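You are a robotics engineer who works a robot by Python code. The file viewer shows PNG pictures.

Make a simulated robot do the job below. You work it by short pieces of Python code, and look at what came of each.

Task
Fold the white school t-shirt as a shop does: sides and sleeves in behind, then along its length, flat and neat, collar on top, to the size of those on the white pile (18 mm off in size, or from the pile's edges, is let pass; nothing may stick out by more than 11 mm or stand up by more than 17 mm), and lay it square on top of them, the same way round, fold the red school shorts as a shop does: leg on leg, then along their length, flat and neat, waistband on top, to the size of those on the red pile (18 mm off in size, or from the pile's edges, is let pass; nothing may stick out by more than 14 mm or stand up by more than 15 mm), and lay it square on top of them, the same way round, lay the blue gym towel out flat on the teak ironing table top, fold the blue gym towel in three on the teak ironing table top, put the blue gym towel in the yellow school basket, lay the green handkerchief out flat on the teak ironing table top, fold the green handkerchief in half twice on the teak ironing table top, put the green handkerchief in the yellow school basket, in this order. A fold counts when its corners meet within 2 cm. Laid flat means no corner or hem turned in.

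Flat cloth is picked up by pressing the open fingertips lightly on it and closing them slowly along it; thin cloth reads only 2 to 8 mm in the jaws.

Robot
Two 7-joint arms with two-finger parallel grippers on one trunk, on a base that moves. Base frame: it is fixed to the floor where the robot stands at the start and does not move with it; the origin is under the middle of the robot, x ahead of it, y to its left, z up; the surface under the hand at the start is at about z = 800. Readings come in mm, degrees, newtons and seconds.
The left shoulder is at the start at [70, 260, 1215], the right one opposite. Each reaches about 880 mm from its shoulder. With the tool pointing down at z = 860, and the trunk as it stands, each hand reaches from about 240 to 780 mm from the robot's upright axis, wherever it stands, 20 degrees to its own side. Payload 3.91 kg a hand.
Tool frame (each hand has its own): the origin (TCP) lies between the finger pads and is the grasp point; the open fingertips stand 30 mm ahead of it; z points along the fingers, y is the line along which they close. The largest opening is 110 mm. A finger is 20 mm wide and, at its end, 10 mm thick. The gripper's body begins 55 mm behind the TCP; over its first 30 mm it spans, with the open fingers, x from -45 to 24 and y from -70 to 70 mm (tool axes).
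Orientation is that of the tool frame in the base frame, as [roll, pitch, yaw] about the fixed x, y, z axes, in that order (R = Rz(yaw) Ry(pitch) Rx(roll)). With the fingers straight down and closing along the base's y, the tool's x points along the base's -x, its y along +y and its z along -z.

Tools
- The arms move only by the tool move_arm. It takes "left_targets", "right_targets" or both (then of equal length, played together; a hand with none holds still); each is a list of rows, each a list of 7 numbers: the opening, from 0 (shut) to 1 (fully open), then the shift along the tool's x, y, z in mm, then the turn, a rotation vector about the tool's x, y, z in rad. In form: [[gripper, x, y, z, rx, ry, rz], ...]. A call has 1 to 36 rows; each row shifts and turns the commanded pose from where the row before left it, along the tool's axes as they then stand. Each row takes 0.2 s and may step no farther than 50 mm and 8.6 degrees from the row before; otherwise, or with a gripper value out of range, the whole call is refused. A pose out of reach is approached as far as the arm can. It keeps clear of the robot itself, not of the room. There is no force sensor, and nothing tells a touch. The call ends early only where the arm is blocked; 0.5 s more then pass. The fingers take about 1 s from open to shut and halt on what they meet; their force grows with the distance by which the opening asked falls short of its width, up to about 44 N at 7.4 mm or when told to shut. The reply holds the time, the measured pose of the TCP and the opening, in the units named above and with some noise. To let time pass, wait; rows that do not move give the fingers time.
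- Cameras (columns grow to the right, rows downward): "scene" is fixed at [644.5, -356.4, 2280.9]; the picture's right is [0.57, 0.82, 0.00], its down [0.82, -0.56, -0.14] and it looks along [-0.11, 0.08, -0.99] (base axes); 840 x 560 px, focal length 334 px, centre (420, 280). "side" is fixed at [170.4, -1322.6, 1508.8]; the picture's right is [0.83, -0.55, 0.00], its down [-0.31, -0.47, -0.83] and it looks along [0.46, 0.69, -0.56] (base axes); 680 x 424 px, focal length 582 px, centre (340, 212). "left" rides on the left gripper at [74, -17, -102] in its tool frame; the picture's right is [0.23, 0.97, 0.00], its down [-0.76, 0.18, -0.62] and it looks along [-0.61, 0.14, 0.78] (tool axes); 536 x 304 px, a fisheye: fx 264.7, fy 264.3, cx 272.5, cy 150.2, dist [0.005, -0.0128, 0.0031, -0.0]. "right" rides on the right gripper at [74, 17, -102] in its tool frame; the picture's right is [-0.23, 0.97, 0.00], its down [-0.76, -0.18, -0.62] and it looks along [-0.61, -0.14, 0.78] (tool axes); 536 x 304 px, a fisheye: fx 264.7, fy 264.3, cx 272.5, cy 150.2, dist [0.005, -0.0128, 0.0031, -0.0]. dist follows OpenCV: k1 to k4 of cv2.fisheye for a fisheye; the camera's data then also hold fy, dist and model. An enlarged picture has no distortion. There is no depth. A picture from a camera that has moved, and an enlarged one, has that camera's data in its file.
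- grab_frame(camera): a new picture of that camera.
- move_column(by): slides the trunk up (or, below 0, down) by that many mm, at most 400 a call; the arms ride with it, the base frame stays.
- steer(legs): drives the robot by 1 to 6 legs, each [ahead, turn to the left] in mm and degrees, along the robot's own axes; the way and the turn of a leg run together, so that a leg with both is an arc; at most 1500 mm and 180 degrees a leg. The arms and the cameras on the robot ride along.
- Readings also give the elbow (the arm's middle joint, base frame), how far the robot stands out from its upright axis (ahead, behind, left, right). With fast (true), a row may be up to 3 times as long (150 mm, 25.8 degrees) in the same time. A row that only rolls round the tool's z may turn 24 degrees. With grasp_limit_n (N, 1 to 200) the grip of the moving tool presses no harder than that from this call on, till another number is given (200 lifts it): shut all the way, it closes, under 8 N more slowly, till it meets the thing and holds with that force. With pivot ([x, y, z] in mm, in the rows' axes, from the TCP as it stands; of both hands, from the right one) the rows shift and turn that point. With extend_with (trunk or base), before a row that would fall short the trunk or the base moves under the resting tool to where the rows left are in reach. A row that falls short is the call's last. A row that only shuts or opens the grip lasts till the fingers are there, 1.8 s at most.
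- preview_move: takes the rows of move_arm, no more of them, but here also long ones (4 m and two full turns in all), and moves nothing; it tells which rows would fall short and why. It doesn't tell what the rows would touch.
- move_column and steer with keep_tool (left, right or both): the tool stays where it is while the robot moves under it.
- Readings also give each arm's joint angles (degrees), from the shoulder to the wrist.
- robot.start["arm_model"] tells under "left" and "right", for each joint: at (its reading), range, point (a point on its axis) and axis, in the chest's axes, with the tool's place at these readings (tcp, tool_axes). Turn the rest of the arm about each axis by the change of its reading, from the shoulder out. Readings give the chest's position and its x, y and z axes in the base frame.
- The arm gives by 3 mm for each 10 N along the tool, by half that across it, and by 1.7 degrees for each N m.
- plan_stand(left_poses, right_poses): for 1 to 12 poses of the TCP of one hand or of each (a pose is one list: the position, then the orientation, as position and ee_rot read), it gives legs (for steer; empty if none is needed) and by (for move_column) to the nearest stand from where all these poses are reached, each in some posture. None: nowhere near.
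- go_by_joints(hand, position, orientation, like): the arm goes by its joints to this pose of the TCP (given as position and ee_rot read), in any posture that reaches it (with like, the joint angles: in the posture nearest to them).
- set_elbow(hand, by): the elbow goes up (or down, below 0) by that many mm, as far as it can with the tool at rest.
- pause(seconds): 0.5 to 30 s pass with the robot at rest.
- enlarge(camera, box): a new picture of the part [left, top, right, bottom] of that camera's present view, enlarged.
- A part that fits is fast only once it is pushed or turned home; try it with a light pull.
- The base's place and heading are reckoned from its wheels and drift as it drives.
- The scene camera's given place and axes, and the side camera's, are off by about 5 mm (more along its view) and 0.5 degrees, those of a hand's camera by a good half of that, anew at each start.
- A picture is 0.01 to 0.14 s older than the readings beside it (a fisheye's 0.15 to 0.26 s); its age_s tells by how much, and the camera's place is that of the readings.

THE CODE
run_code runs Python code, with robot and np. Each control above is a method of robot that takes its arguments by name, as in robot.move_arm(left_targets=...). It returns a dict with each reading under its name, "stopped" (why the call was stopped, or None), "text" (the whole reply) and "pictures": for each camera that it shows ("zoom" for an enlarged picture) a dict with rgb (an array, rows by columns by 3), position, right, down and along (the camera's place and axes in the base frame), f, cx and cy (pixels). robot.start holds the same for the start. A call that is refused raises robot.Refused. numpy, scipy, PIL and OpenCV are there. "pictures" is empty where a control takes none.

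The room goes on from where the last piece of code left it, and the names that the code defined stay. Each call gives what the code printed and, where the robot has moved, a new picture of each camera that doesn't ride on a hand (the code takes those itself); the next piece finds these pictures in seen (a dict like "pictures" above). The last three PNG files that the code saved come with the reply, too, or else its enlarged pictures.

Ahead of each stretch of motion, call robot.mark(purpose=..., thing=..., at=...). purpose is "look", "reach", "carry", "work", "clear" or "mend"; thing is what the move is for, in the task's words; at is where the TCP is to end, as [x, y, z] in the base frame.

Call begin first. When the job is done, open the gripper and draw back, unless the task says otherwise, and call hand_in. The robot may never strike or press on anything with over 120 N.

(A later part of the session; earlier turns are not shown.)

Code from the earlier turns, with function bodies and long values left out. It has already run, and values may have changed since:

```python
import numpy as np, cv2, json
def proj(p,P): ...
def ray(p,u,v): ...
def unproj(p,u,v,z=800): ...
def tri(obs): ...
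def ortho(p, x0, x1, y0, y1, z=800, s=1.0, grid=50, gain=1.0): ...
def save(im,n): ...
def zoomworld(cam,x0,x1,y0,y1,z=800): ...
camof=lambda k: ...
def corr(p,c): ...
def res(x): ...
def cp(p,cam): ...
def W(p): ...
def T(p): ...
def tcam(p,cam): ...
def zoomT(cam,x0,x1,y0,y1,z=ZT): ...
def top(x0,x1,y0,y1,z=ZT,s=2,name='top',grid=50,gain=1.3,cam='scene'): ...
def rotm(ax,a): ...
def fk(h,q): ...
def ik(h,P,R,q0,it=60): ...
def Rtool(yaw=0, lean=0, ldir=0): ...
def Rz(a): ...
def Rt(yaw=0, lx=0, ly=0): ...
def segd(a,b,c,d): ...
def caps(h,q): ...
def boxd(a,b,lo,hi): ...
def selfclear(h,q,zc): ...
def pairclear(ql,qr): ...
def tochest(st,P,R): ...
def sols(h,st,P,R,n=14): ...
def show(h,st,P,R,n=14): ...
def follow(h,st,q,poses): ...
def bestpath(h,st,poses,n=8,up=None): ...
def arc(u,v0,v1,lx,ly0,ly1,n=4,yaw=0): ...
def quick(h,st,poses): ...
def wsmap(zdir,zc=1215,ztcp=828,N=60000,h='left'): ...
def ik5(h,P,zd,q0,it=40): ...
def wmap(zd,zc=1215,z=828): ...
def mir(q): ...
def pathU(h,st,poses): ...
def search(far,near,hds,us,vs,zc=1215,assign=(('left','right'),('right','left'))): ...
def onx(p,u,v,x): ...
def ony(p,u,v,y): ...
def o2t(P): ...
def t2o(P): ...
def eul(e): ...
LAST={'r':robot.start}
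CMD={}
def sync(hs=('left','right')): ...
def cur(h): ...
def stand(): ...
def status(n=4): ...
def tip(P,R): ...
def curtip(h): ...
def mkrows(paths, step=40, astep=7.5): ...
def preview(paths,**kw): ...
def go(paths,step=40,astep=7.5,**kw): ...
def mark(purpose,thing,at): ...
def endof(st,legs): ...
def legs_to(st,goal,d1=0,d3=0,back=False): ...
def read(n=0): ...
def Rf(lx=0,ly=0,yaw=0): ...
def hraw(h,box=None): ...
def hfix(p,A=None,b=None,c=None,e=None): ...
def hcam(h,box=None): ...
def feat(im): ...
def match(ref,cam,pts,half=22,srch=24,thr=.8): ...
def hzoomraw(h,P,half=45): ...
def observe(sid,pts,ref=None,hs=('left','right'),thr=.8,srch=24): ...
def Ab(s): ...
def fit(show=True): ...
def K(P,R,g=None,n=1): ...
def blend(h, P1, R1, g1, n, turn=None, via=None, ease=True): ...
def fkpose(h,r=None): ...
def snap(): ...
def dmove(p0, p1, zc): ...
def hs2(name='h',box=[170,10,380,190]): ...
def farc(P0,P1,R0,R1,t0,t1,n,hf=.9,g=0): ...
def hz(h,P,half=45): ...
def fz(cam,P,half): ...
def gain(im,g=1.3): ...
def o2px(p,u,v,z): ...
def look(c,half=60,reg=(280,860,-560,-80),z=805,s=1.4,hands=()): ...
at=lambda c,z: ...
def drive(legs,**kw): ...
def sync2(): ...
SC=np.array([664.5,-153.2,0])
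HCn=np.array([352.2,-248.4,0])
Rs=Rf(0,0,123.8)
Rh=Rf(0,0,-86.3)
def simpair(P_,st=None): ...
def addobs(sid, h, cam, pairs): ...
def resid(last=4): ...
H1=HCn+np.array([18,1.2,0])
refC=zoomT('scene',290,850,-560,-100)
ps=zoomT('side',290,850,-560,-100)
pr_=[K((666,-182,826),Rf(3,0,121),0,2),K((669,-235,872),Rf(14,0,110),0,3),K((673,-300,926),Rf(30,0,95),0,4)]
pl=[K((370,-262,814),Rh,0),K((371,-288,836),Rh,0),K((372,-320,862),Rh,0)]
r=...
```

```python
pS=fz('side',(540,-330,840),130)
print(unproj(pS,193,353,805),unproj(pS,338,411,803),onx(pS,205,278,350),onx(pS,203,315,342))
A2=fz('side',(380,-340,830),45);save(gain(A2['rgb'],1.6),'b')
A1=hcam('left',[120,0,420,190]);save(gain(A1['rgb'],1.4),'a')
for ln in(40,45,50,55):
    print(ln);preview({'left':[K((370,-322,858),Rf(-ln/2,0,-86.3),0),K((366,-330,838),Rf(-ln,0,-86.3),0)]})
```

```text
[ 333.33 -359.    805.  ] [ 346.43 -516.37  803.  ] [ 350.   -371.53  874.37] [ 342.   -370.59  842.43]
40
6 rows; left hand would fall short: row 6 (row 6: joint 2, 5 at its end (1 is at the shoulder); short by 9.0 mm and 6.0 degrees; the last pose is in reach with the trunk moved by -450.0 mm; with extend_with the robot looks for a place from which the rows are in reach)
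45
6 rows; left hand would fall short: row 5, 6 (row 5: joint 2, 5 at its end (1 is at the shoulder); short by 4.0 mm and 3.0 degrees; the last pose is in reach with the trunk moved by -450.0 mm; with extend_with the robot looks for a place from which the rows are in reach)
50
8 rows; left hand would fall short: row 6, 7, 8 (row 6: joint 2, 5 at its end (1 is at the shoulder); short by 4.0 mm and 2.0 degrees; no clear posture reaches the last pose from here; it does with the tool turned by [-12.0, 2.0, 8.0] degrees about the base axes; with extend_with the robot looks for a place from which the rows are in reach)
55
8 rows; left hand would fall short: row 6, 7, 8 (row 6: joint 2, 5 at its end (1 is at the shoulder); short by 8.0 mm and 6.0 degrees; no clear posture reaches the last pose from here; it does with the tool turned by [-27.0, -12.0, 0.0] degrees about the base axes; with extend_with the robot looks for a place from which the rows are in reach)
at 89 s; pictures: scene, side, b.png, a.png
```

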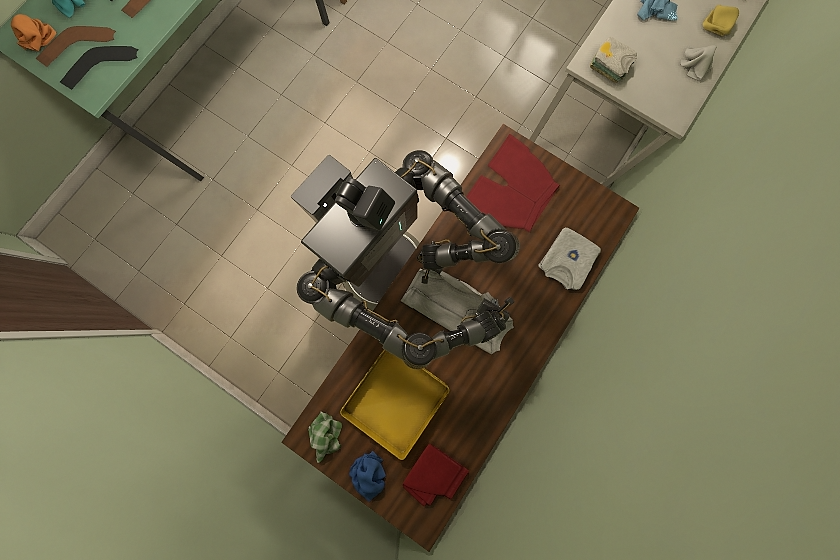

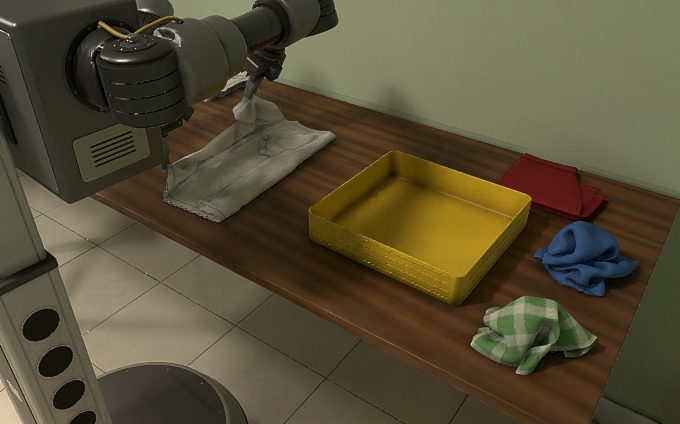

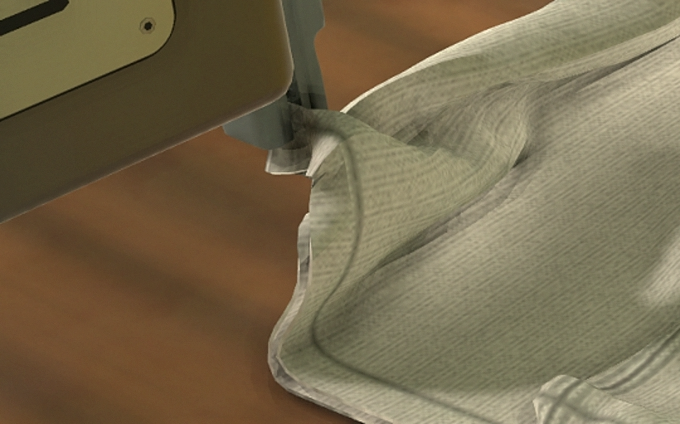

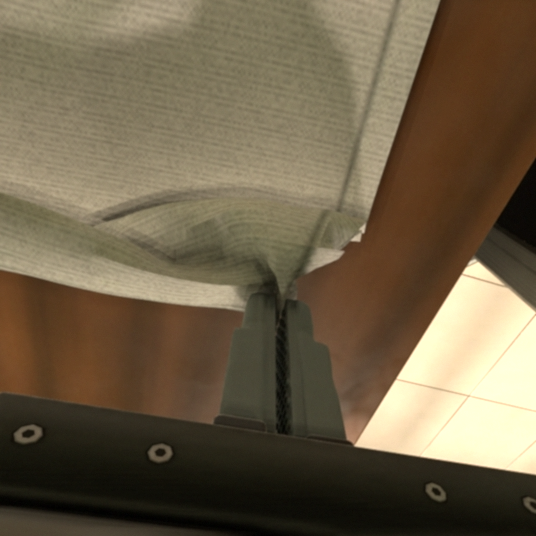

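```python
mark('work','white school t-shirt',(682,-432,835))
pr_=[K((676,-335,897),Rf(42,0,84),0,3),K((679,-372,862),Rf(55,0,72),0,3),K((682,-405,824),Rf(66,0,62),0,4)]
for ln in(38,35,32):
    pl=[K((370,-298,856),Rf(-20,0,-86.3),0),K((368,-298,848),Rf(-ln+4,0,-86.3),0),K((366,-310,839),Rf(-ln,0,-86.3),0)]
    r=preview({'left':pl,'right':pr_},astep=8.5)
    if 'every row' in r['text']: break
if 'every row' in r['text']:
    go({'left':pl,'right':pr_},astep=8.5);status()
    look((540,-370,820),120,reg=(280,860,-560,-180),hands=['left','right'])
```

```text
10 rows; every row is in reach
left tcp [ 368.3 -329.3  862.4] err [ 1.2 -0.9 -0.2] rerr 0.5 gap 2.6 q [  91  -24 -121  112  -84   18  -41] elb [ 499. -332. 1203.]
right tcp [ 668.  -429.5  835.7] err [-1.1 -0.3 -0.5] rerr 0.4 gap 3.3 q [  59   28  -94   88   -5   -2 -118] elb [ 427. -826. 1032.]
t 91.2 stand [  89.6 -385.7   -4.2 1213. ]
at 91 s; pictures: scene, side, b.png, c.png, a.png
```

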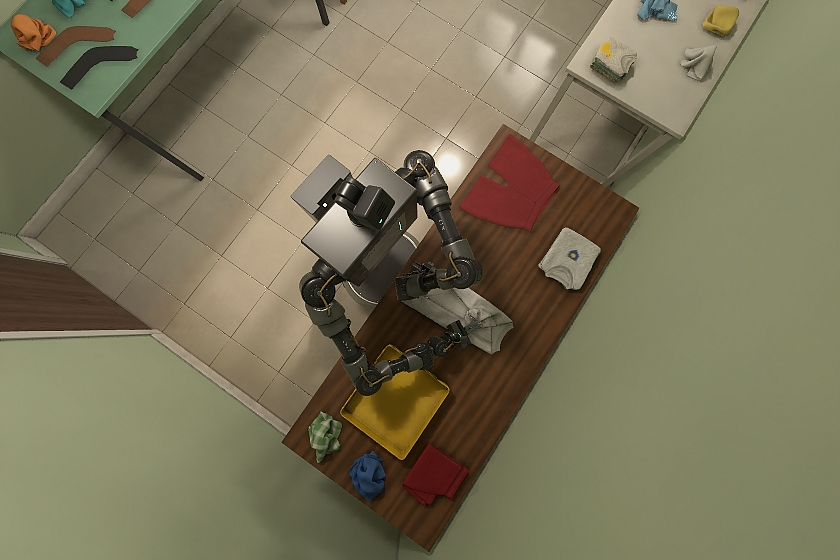

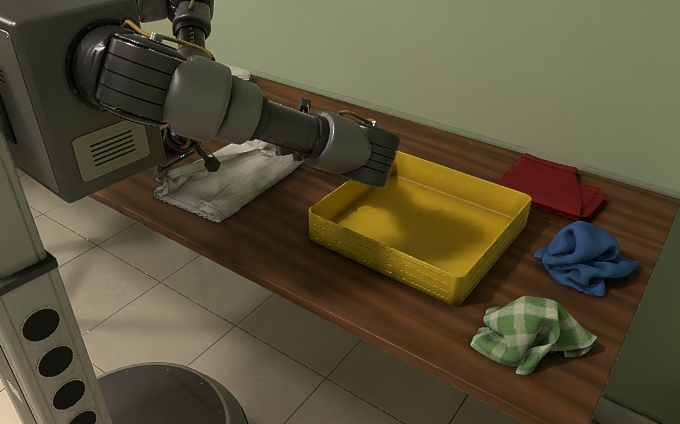

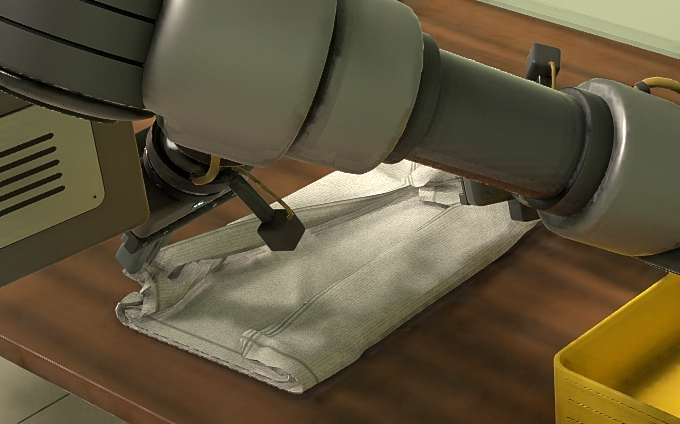

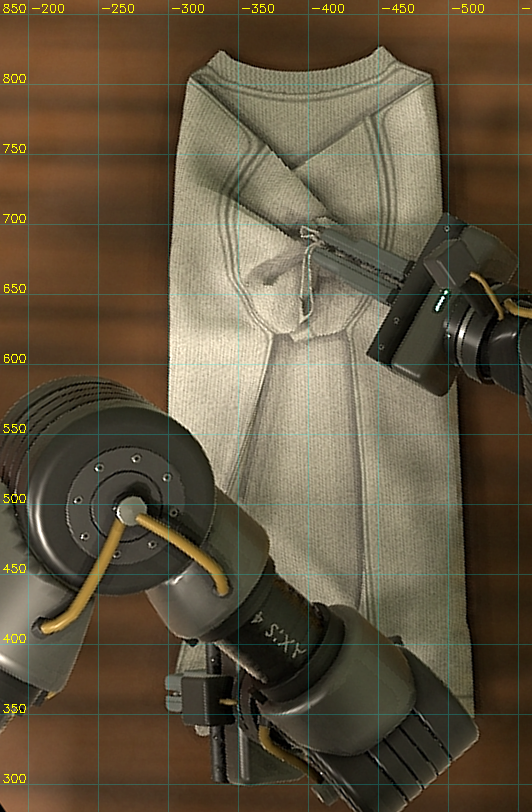

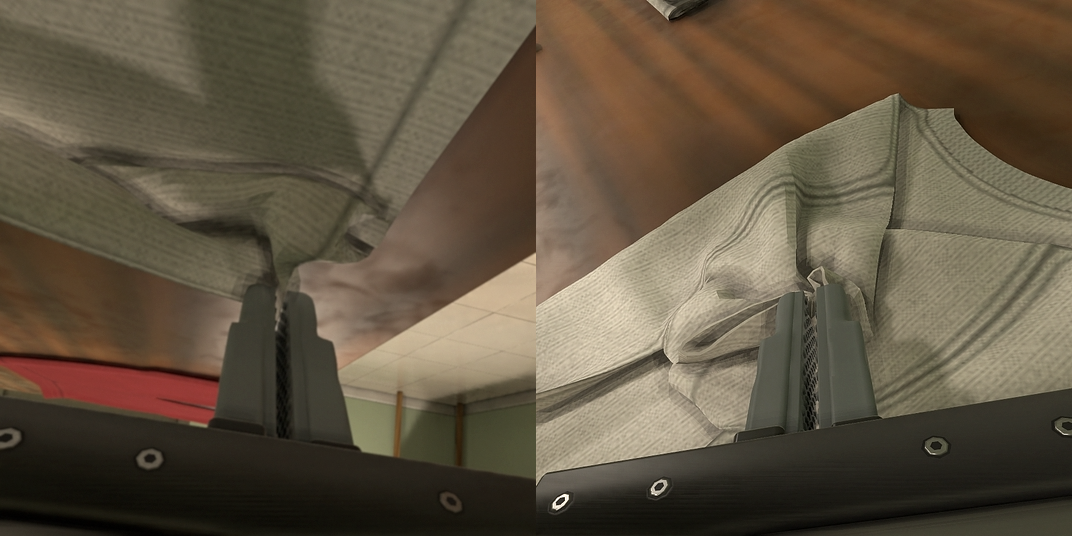

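```python
mark('work','white school t-shirt',(686,-460,845))
pr_=[K((683,-406,823),Rf(65,0,62),7.5,2),K((686,-424,823),Rf(60,0,64),8,3),K((689,-444,824),Rf(54,0,66),9,3)]
pl=[K((366,-310,839),Rf(-38,0,-86.3),6),K((365,-328,840),Rf(-32,0,-86.3),6),K((364,-348,838),Rf(-26,0,-86.3),6)]
r=preview({'left':pl,'right':pr_},astep=8.5)
if 'every row' in r['text']:
    go({'left':pl,'right':pr_},astep=8.5);status()
    look((400,-370,820),70,reg=(280,860,-560,-180),hands=['left','right'])
```

```text
8 rows; every row is in reach
left tcp [ 366.9 -362.7  863.9] err [ 2.  -1.6 -1.1] rerr 0.2 gap 6.2 q [  96  -23 -120  116  -74   12  -38] elb [ 505. -331. 1235.]
right tcp [ 677.5 -468.3  839.5] err [-1.6 -2.1 -2.1] rerr 0.7 gap 8.2 q [  68   29  -97   86  -20    1 -113] elb [ 446. -830. 1078.]
t 94.1 stand [  89.8 -385.6   -4.2 1213.2]
at 94 s; pictures: scene, side, b.png, c.png, a.png
```

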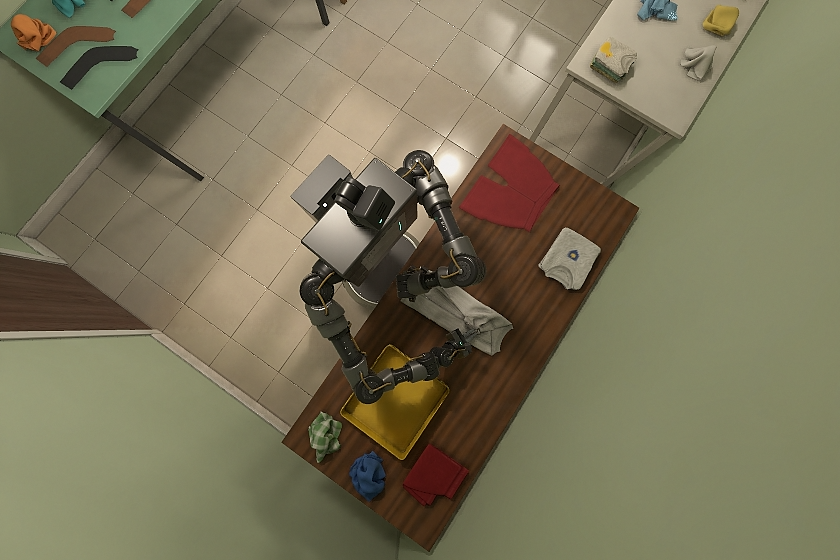

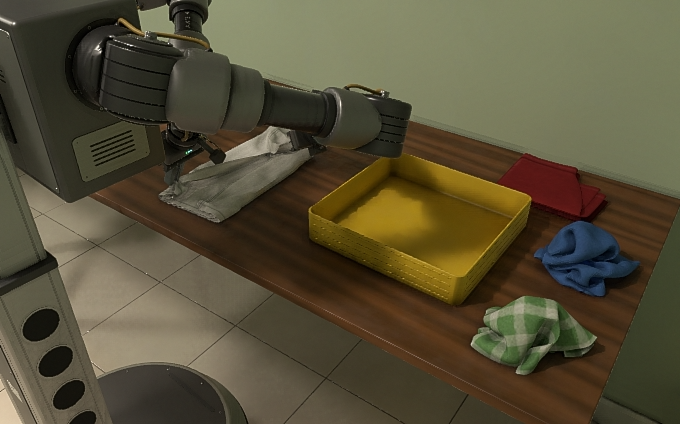

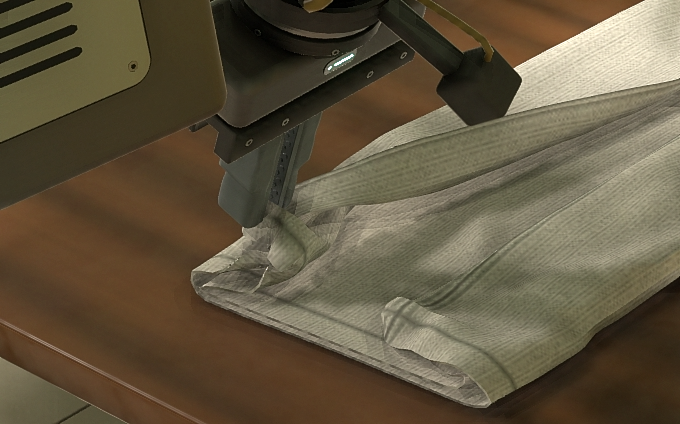

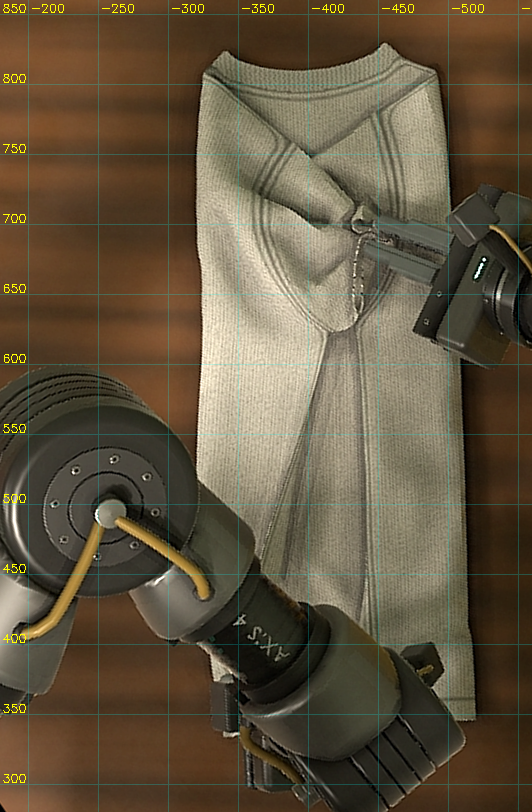

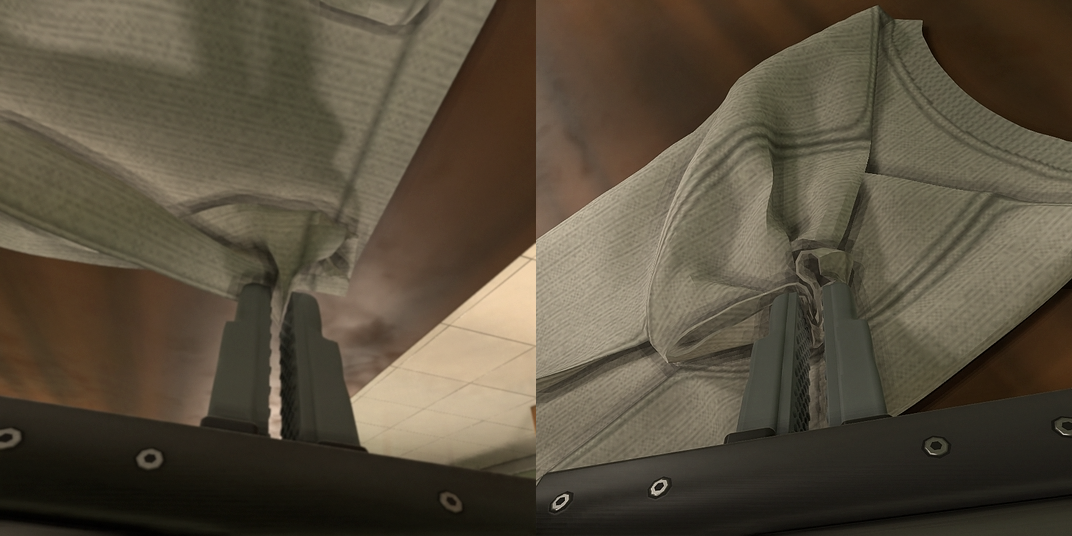

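```python
mark('mend','white school t-shirt',(675,-422,836))
pr_=[K((689,-444,824),Rf(54,0,66),0,2),K((688,-385,880),Rf(50,0,72),0,3),K((686,-320,932),Rf(44,0,82),0,3),K((684,-264,912),Rf(42,0,88),0,3),K((685,-325,895),Rf(50,0,78),0,3),K((687,-368,856),Rf(60,0,68),0,2),K((688,-399,824),Rf(68,0,62),0,3)]
pl=[K((364,-348,838),Rf(-26,0,-86.3),0),K((366,-330,854),Rf(-28,0,-86.3),0),K((368,-305,864),Rf(-30,0,-86.3),0),K((368,-280,856),Rf(-34,0,-86.3),0),K((366,-292,853),Rf(-38,0,-86.3),0),K((364,-303,848),Rf(-38,0,-86.3),0),K((362,-311,842),Rf(-37,0,-86.3),0)]
r=preview({'left':pl,'right':pr_},astep=8.5)
if 'every row' in r['text']:
    go({'left':pl,'right':pr_},astep=8.5);status()
    look((400,-370,820),70,reg=(280,860,-560,-180),hands=['left','right'])
```

```text
19 rows; every row is in reach
left tcp [ 363.9 -331.1  865.7] err [ 0.8 -2.1 -0.3] rerr 0.5 gap 2.7 q [  91  -24 -121  113  -84   18  -40] elb [ 501. -332. 1206.]
right tcp [ 672.6 -426.1  834.7] err [-2.3 -2.6 -0.5] rerr 0.4 gap 2.5 q [  58   27  -93   86   -4    0 -119] elb [ 425. -815. 1023.]
t 99.8 stand [  91.6 -387.1   -4.2 1214.3]
at 100 s; pictures: scene, side, b.png, c.png, a.png
```

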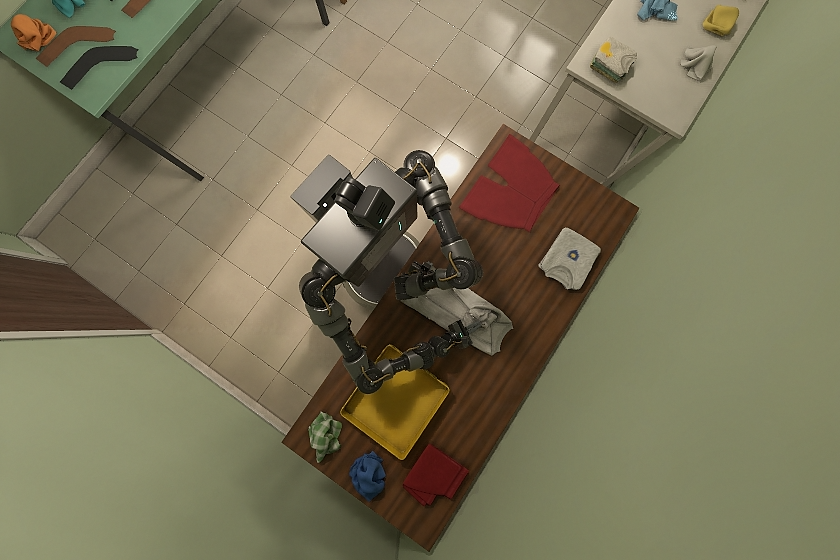

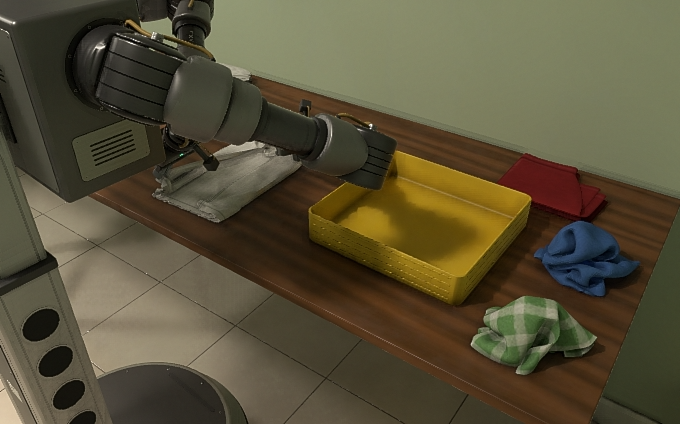

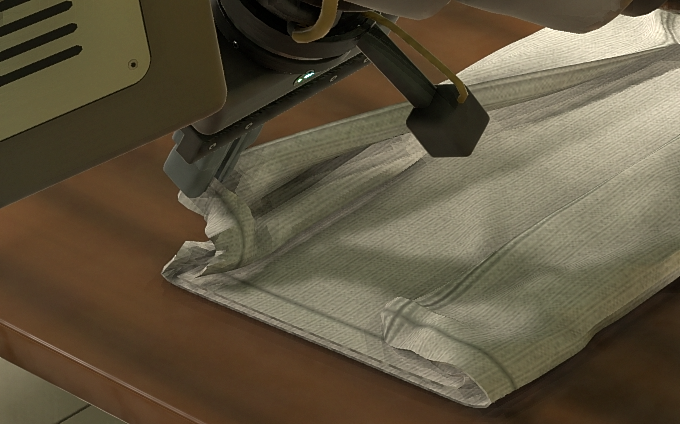

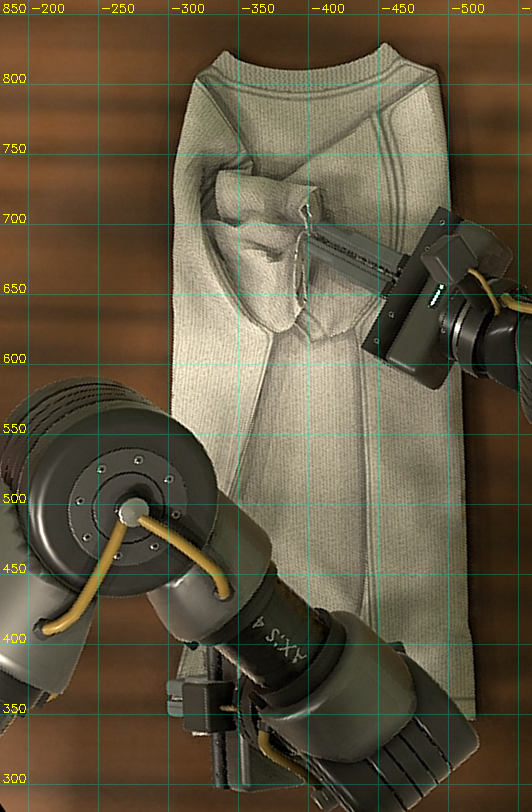

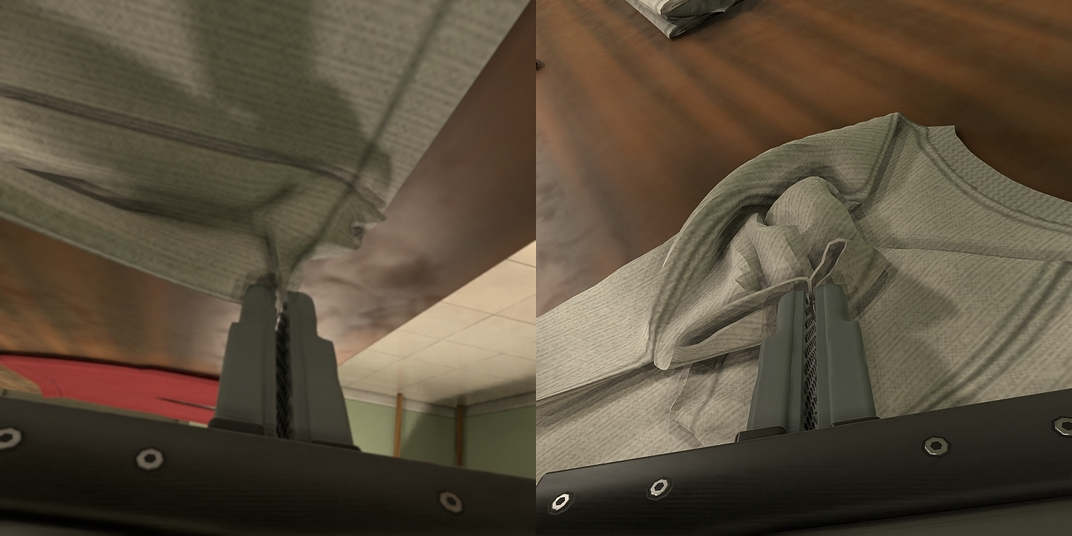

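```python
mark('mend','white school t-shirt',(668,-200,865))
for ln,yw,ve in((45,95,-175),(52,92,-175),(58,90,-178),(60,85,-185),(65,80,-190)):
    pr_=[K((686,-365,872),Rf(60,0,70),0,3),K((682,-305,935),Rf(52,0,80),0,4),K((675,-235,905),Rf(ln,0,(80+yw)/2),0,4),K((668,ve,852),Rf(ln,0,yw),0,4)]
    pl=[K((364,-312,858),Rf(-28,0,-86.3),0),K((367,-305,870),Rf(-15,0,-86.3),0),K((368,-272,842),Rf(-5,0,-86.3),0),K((368,-246,810),Rf(0,0,-86.3),0)]
    r=preview({'left':pl,'right':pr_},astep=8.5)
    if 'every row' in r['text']: break
if 'every row' in r['text']:
    print(ln,simpair({'left':pl,'right':pr_}))
    go({'left':pl,'right':pr_},astep=8.5);status()
    look((540,-330,820),130,reg=(280,860,-560,-80),hands=['left','right'])
```

```text
15 rows; every row is in reach
45 [146, 144, 137, 129]
left tcp [ 368.5 -248.9  839.8] err [ 0.5 -2.9 -0.2] rerr 0.3 gap 2.7 q [  99   -1 -139  144  -49  -31  -43] elb [ 551. -186. 1244.]
right tcp [ 670.2 -197.3  873.4] err [ 0.4 -1.2  0.2] rerr 0.5 gap 2.5 q [  79  -18 -107   39  -34   30 -117] elb [ 493. -535. 1135.]
t 103.2 stand [  90.4 -387.2   -4.2 1207.5]
at 103 s; pictures: scene, side, b.png, c.png, a.png
```

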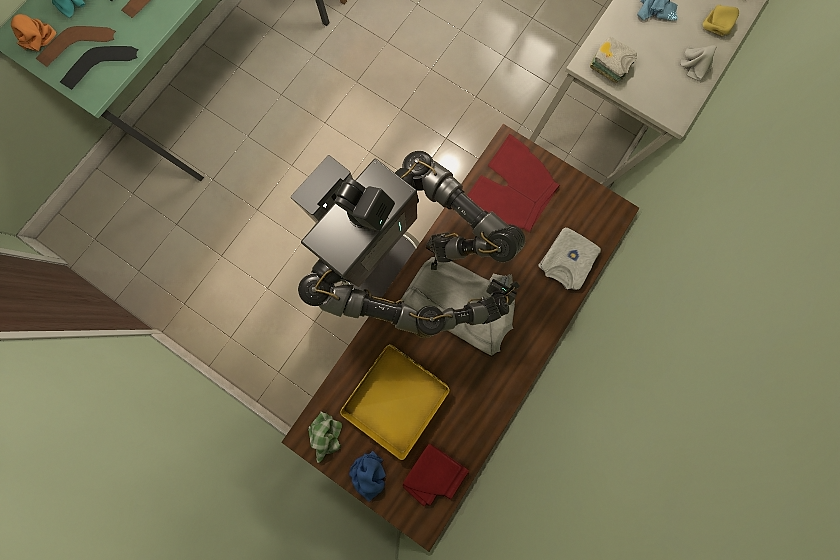

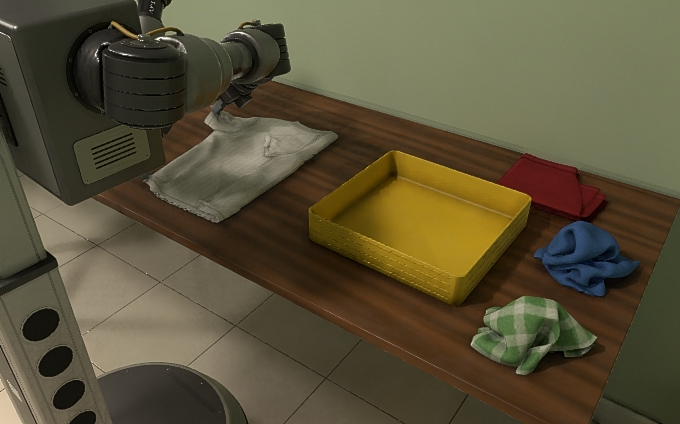

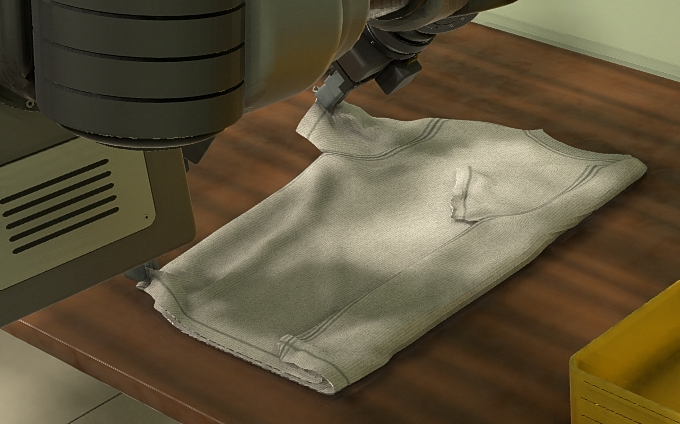

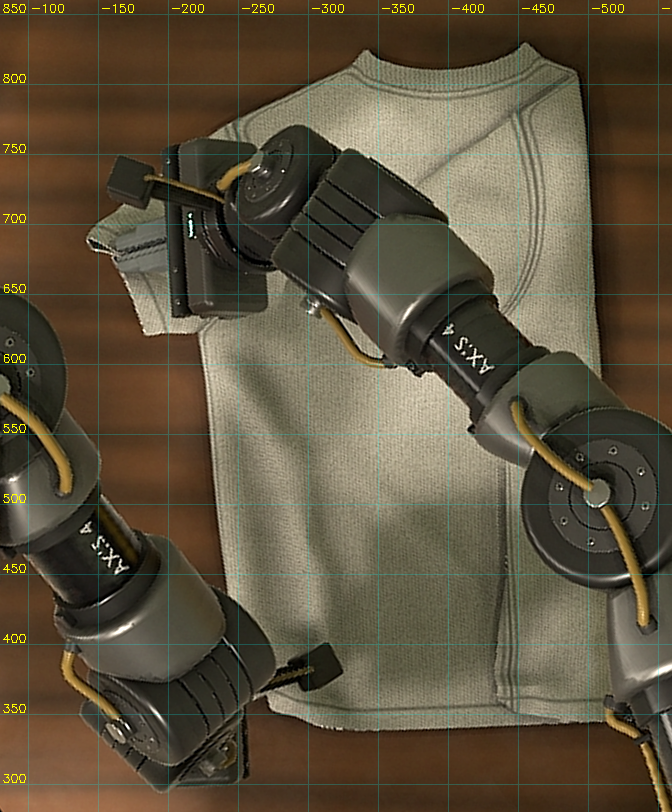

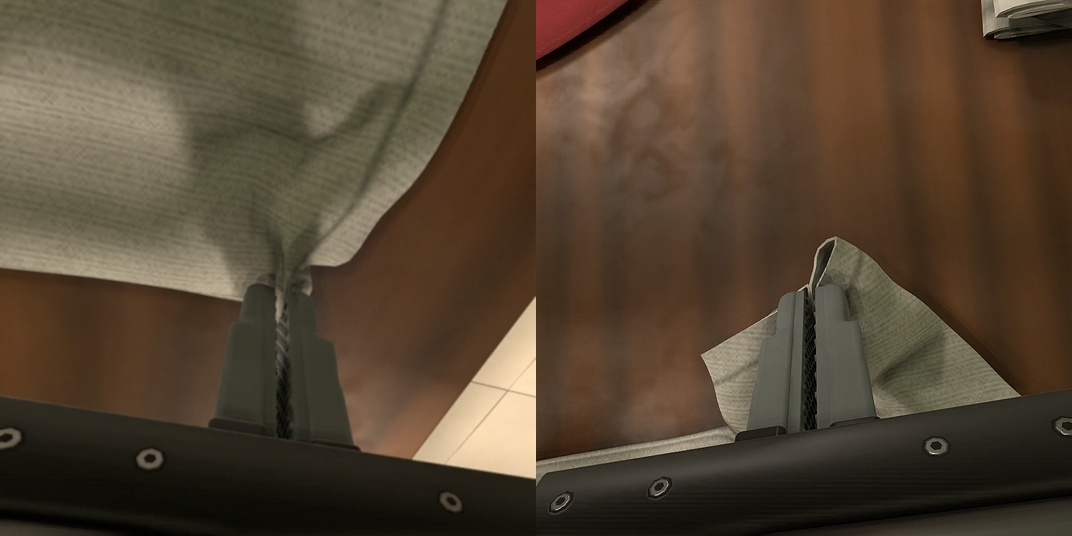

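```python
mark('mend','white school t-shirt',(348,-262,860))
pl=[K((366,-245,803),Rh,0,1),K((364,-245,803),Rh,6,1),K((347,-246,803),Rh,40,5),K((347,-250,830),Rf(0,0,-78),40,2),K((346,-262,832),Rf(0,0,4),38,1)]
r=preview({'left':pl},astep=8.5)
if 'every row' in r['text']:
    go({'left':pl},astep=8.5);status()
    a=hcam('left',[150,0,400,190]);save(ortho(a,280,440,-330,-170,803,4,20,1.3),'c');save(gain(a['rgb']),'a');save(gain(fz('side',(380,-280,810),60)['rgb']),'b')
```

```text
19 rows; left hand would fall short: row 6, 8, 9 (row 6: joint 3, 4 at its end (1 is at the shoulder); short by 5.0 mm and 0.0 degrees; the last pose is in reach with the trunk moved by 50.0 mm; with extend_with the robot looks for a place from which the rows are in reach)
at 103 s; pictures: scene, side
```

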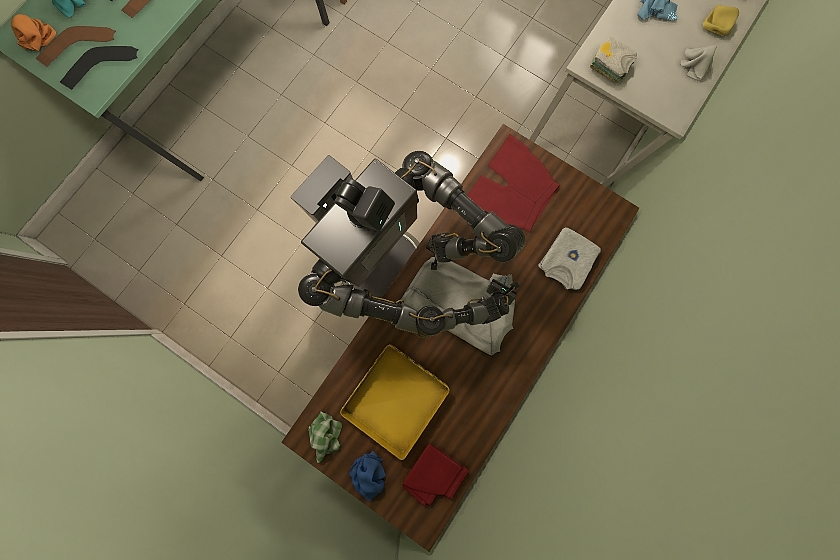

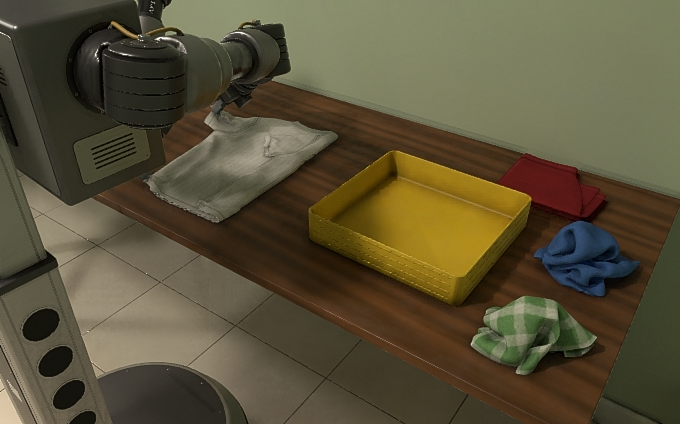

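```python
for ln in(3,4,5,6):
    Rh2=Rf(0,-ln,-86.3)
    pl=[K((366,-245,803),Rh2,0,1),K((364,-245,803),Rh2,6,1),K((347,-246,803.5),Rh2,40,5),K((348,-250,828),Rf(0,-ln-3,-78),40,2),K((348,-262,828),Rf(-ln-3,0,4),38,1)]
    r=preview({'left':pl+[K((348,-262,800),Rf(-ln,0,4),38,1)]},astep=8.5)
    if 'every row' in r['text']:break
if 'every row' in r['text']:
    print(ln);go({'left':pl},astep=8.5);status()
    a=hcam('left',[150,0,400,190]);save(ortho(a,280,440,-330,-170,803,4,20,1.3),'c');save(gain(a['rgb']),'a');save(gain(fz('side',(380,-280,810),60)['rgb']),'b')
```

```text
20 rows; left hand would fall short: row 9 (row 9: joint 3, 4 at its end (1 is at the shoulder); short by 13.0 mm and 4.0 degrees; another posture of the arm reaches the last pose; with extend_with the robot looks for a place from which the rows are in reach)
20 rows; every row is in reach
4
left tcp [ 351.3 -263.9  858. ] err [-0.4 -2.2  0.2] rerr 0.2 gap 38.3 q [  99    3 -133  143  -49  -22   44] elb [ 552. -165. 1250.]
right tcp [ 670.2 -197.2  873. ] err [ 0.3 -1.1 -0.2] rerr 0.5 gap 2.5 q [  78  -18 -108   38  -34   31 -118] elb [ 493. -527. 1132.]
t 107.9 stand [  90.6 -386.7   -4.2 1213.5]
at 108 s; pictures: scene, side, c.png, a.png, b.png
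```

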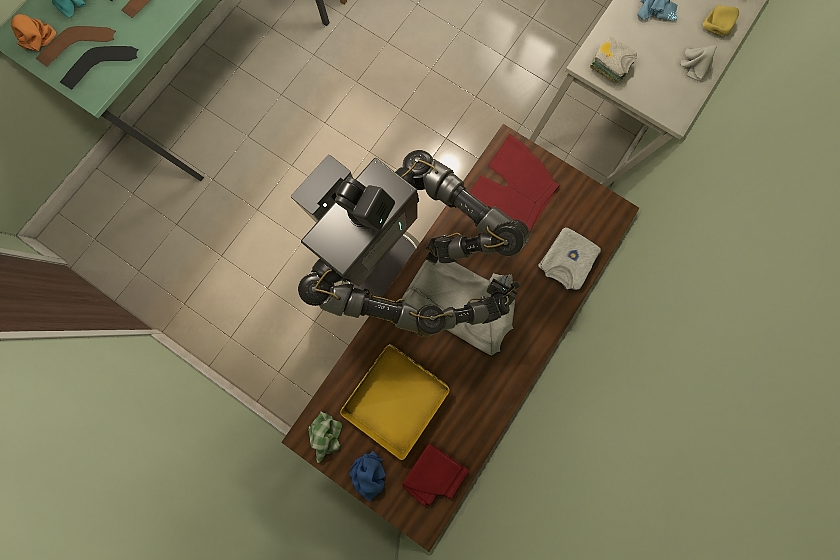

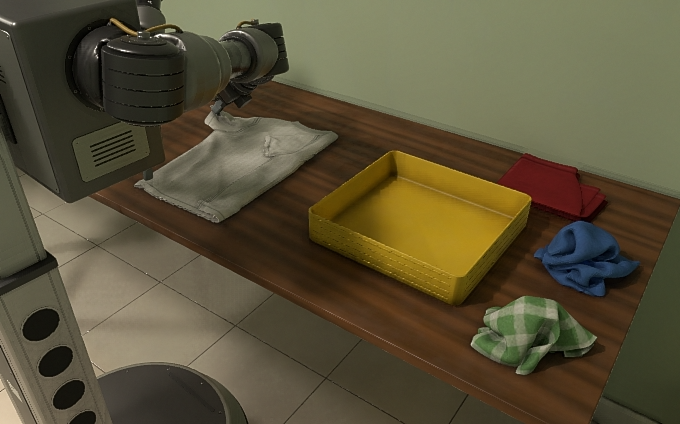

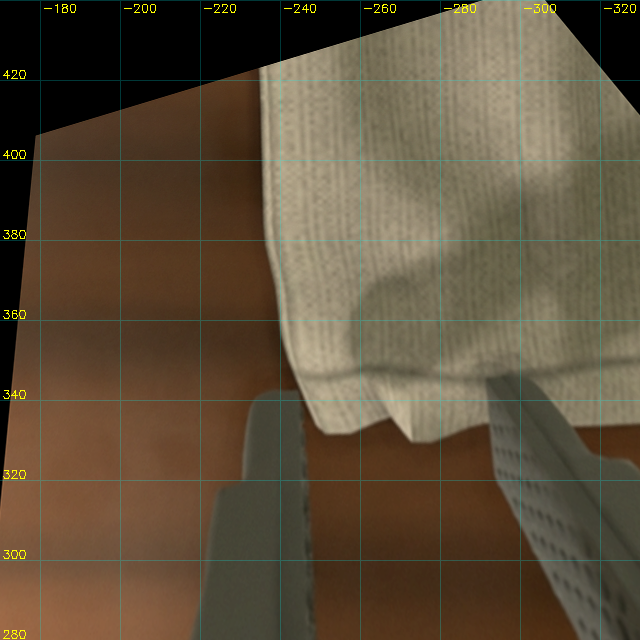

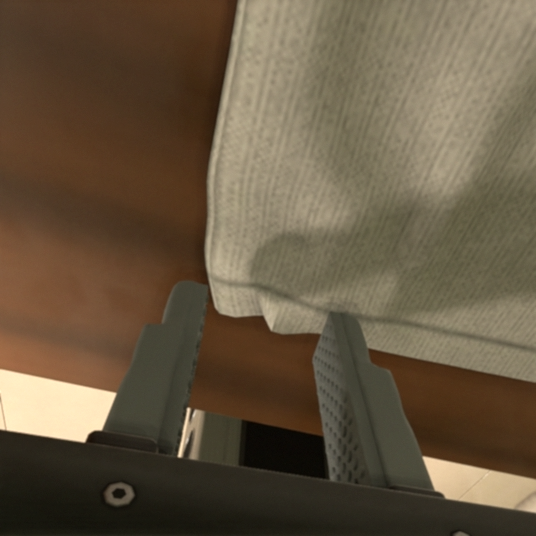

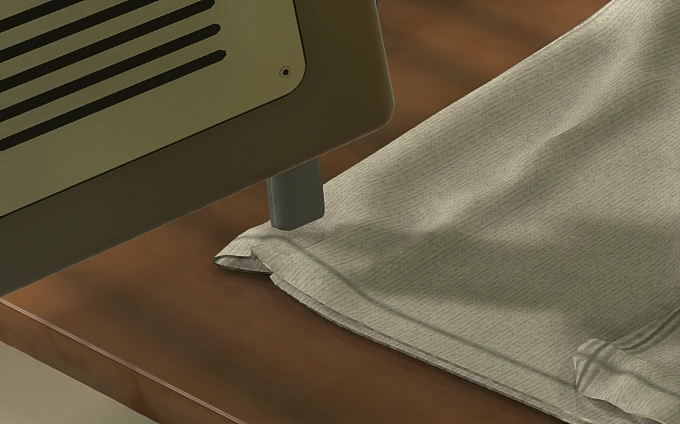

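```python
Ra=Rf(-3,0,4)
mark('reach','white school t-shirt',(353,-277,830))
pl=[K((353,-261,810),Rf(-4,0,4),34,2),K((353,-261,799.5),Ra,34,2),K((354,-276,799.5),Ra,3,8),K((354,-276,800.5),Ra,0,2)]
r=preview({'left':pl})
if 'every row' in r['text']:
    go({'left':pl});status()
    a=hcam('left',[190,20,360,170]);save(gain(a['rgb']),'a');save(gain(fz('side',(380,-280,810),60)['rgb']),'b')
    p=zoomT('scene',280,860,-560,-80);save(ortho(p,280,860,-560,-80,805,1.4,50,1.3),'c')
```

```text
14 rows; every row is in reach
left tcp [ 356.1 -277.9  832.9] err [ 0.5 -2.   2.4] rerr 0.2 gap 3.7 q [  92    0 -131  140  -57  -26   48] elb [ 554. -181. 1210.]
right tcp [ 670.  -197.1  873.1] err [ 0.1 -1.  -0.1] rerr 0.5 gap 2.5 q [  78  -18 -108   38  -33   31 -117] elb [ 491. -529. 1136.]
t 110.8 stand [  90.3 -386.6   -4.2 1213.7]
at 111 s; pictures: scene, side, a.png, b.png, c.png
```

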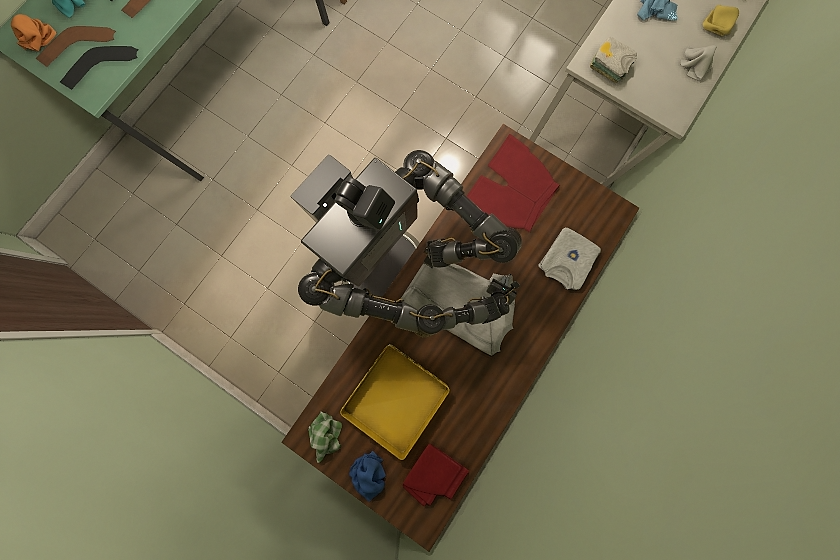

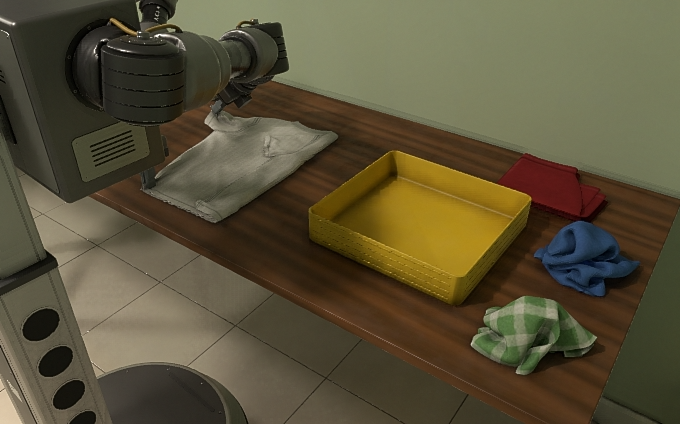

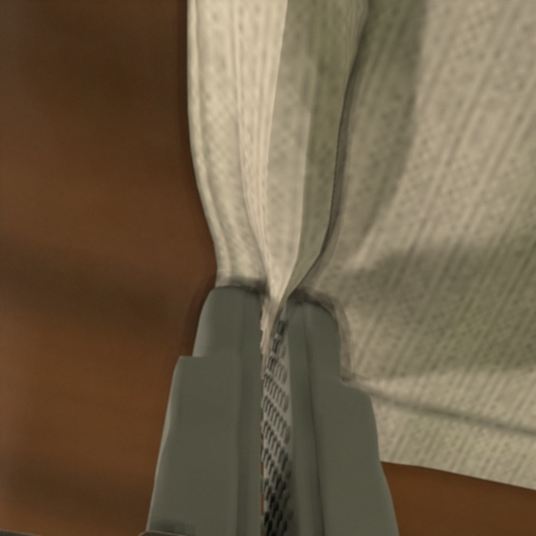

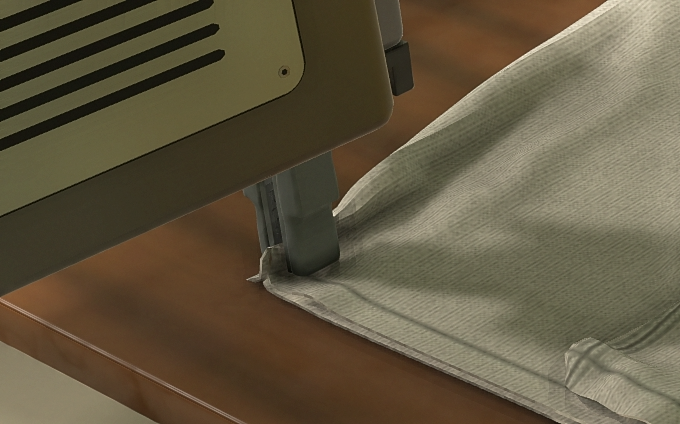

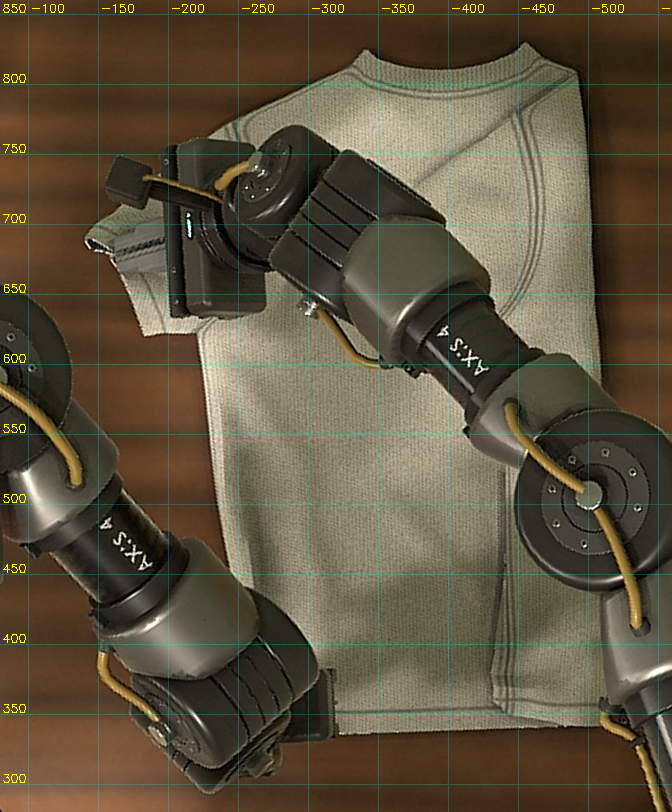

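```python
mark('work','white school t-shirt',(674,-426,836))
pr_=[K((674,-240,893),Rf(47,0,90),0,4),K((680,-305,922),Rf(52,0,82),0,4),K((684,-358,872),Rf(60,0,70),0,4),K((686,-400,826),Rf(66,0,62),0,4)]
for le in(22,18,14,10):
    pl=[K((355,-296,820),Rf(-3,le*.25,4),0),K((356,-320,838),Rf(-3,le*.5,4),0),K((357,-341,828),Rf(-3,le*.8,4),0),K((358,-357,816),Rf(-3,le,4),0)]
    r=preview({'left':pl,'right':pr_},astep=8.5)
    if 'every row' in r['text']: break
if 'every row' in r['text']:
    print(le);go({'left':pl,'right':pr_},astep=8.5);status()
    look((420,-370,820),80,reg=(280,860,-560,-180),hands=['left','right'])
```

```text
16 rows; every row is in reach
22
left tcp [ 360.3 -370.9  844.1] err [-0.1 -2.8  0.3] rerr 0.4 gap 3.3 q [  93  -21 -121  115  -72    8   51] elb [ 511. -314. 1214.]
right tcp [ 671.3 -427.2  837.3] err [-1.9 -3.  -0.9] rerr 0.7 gap 2.5 q [  58   27  -93   87   -6   -2 -118] elb [ 427. -819. 1030.]
t 114.8 stand [  91.6 -386.9   -4.2 1213.4]
at 115 s; pictures: scene, side, b.png, c.png, a.png
```

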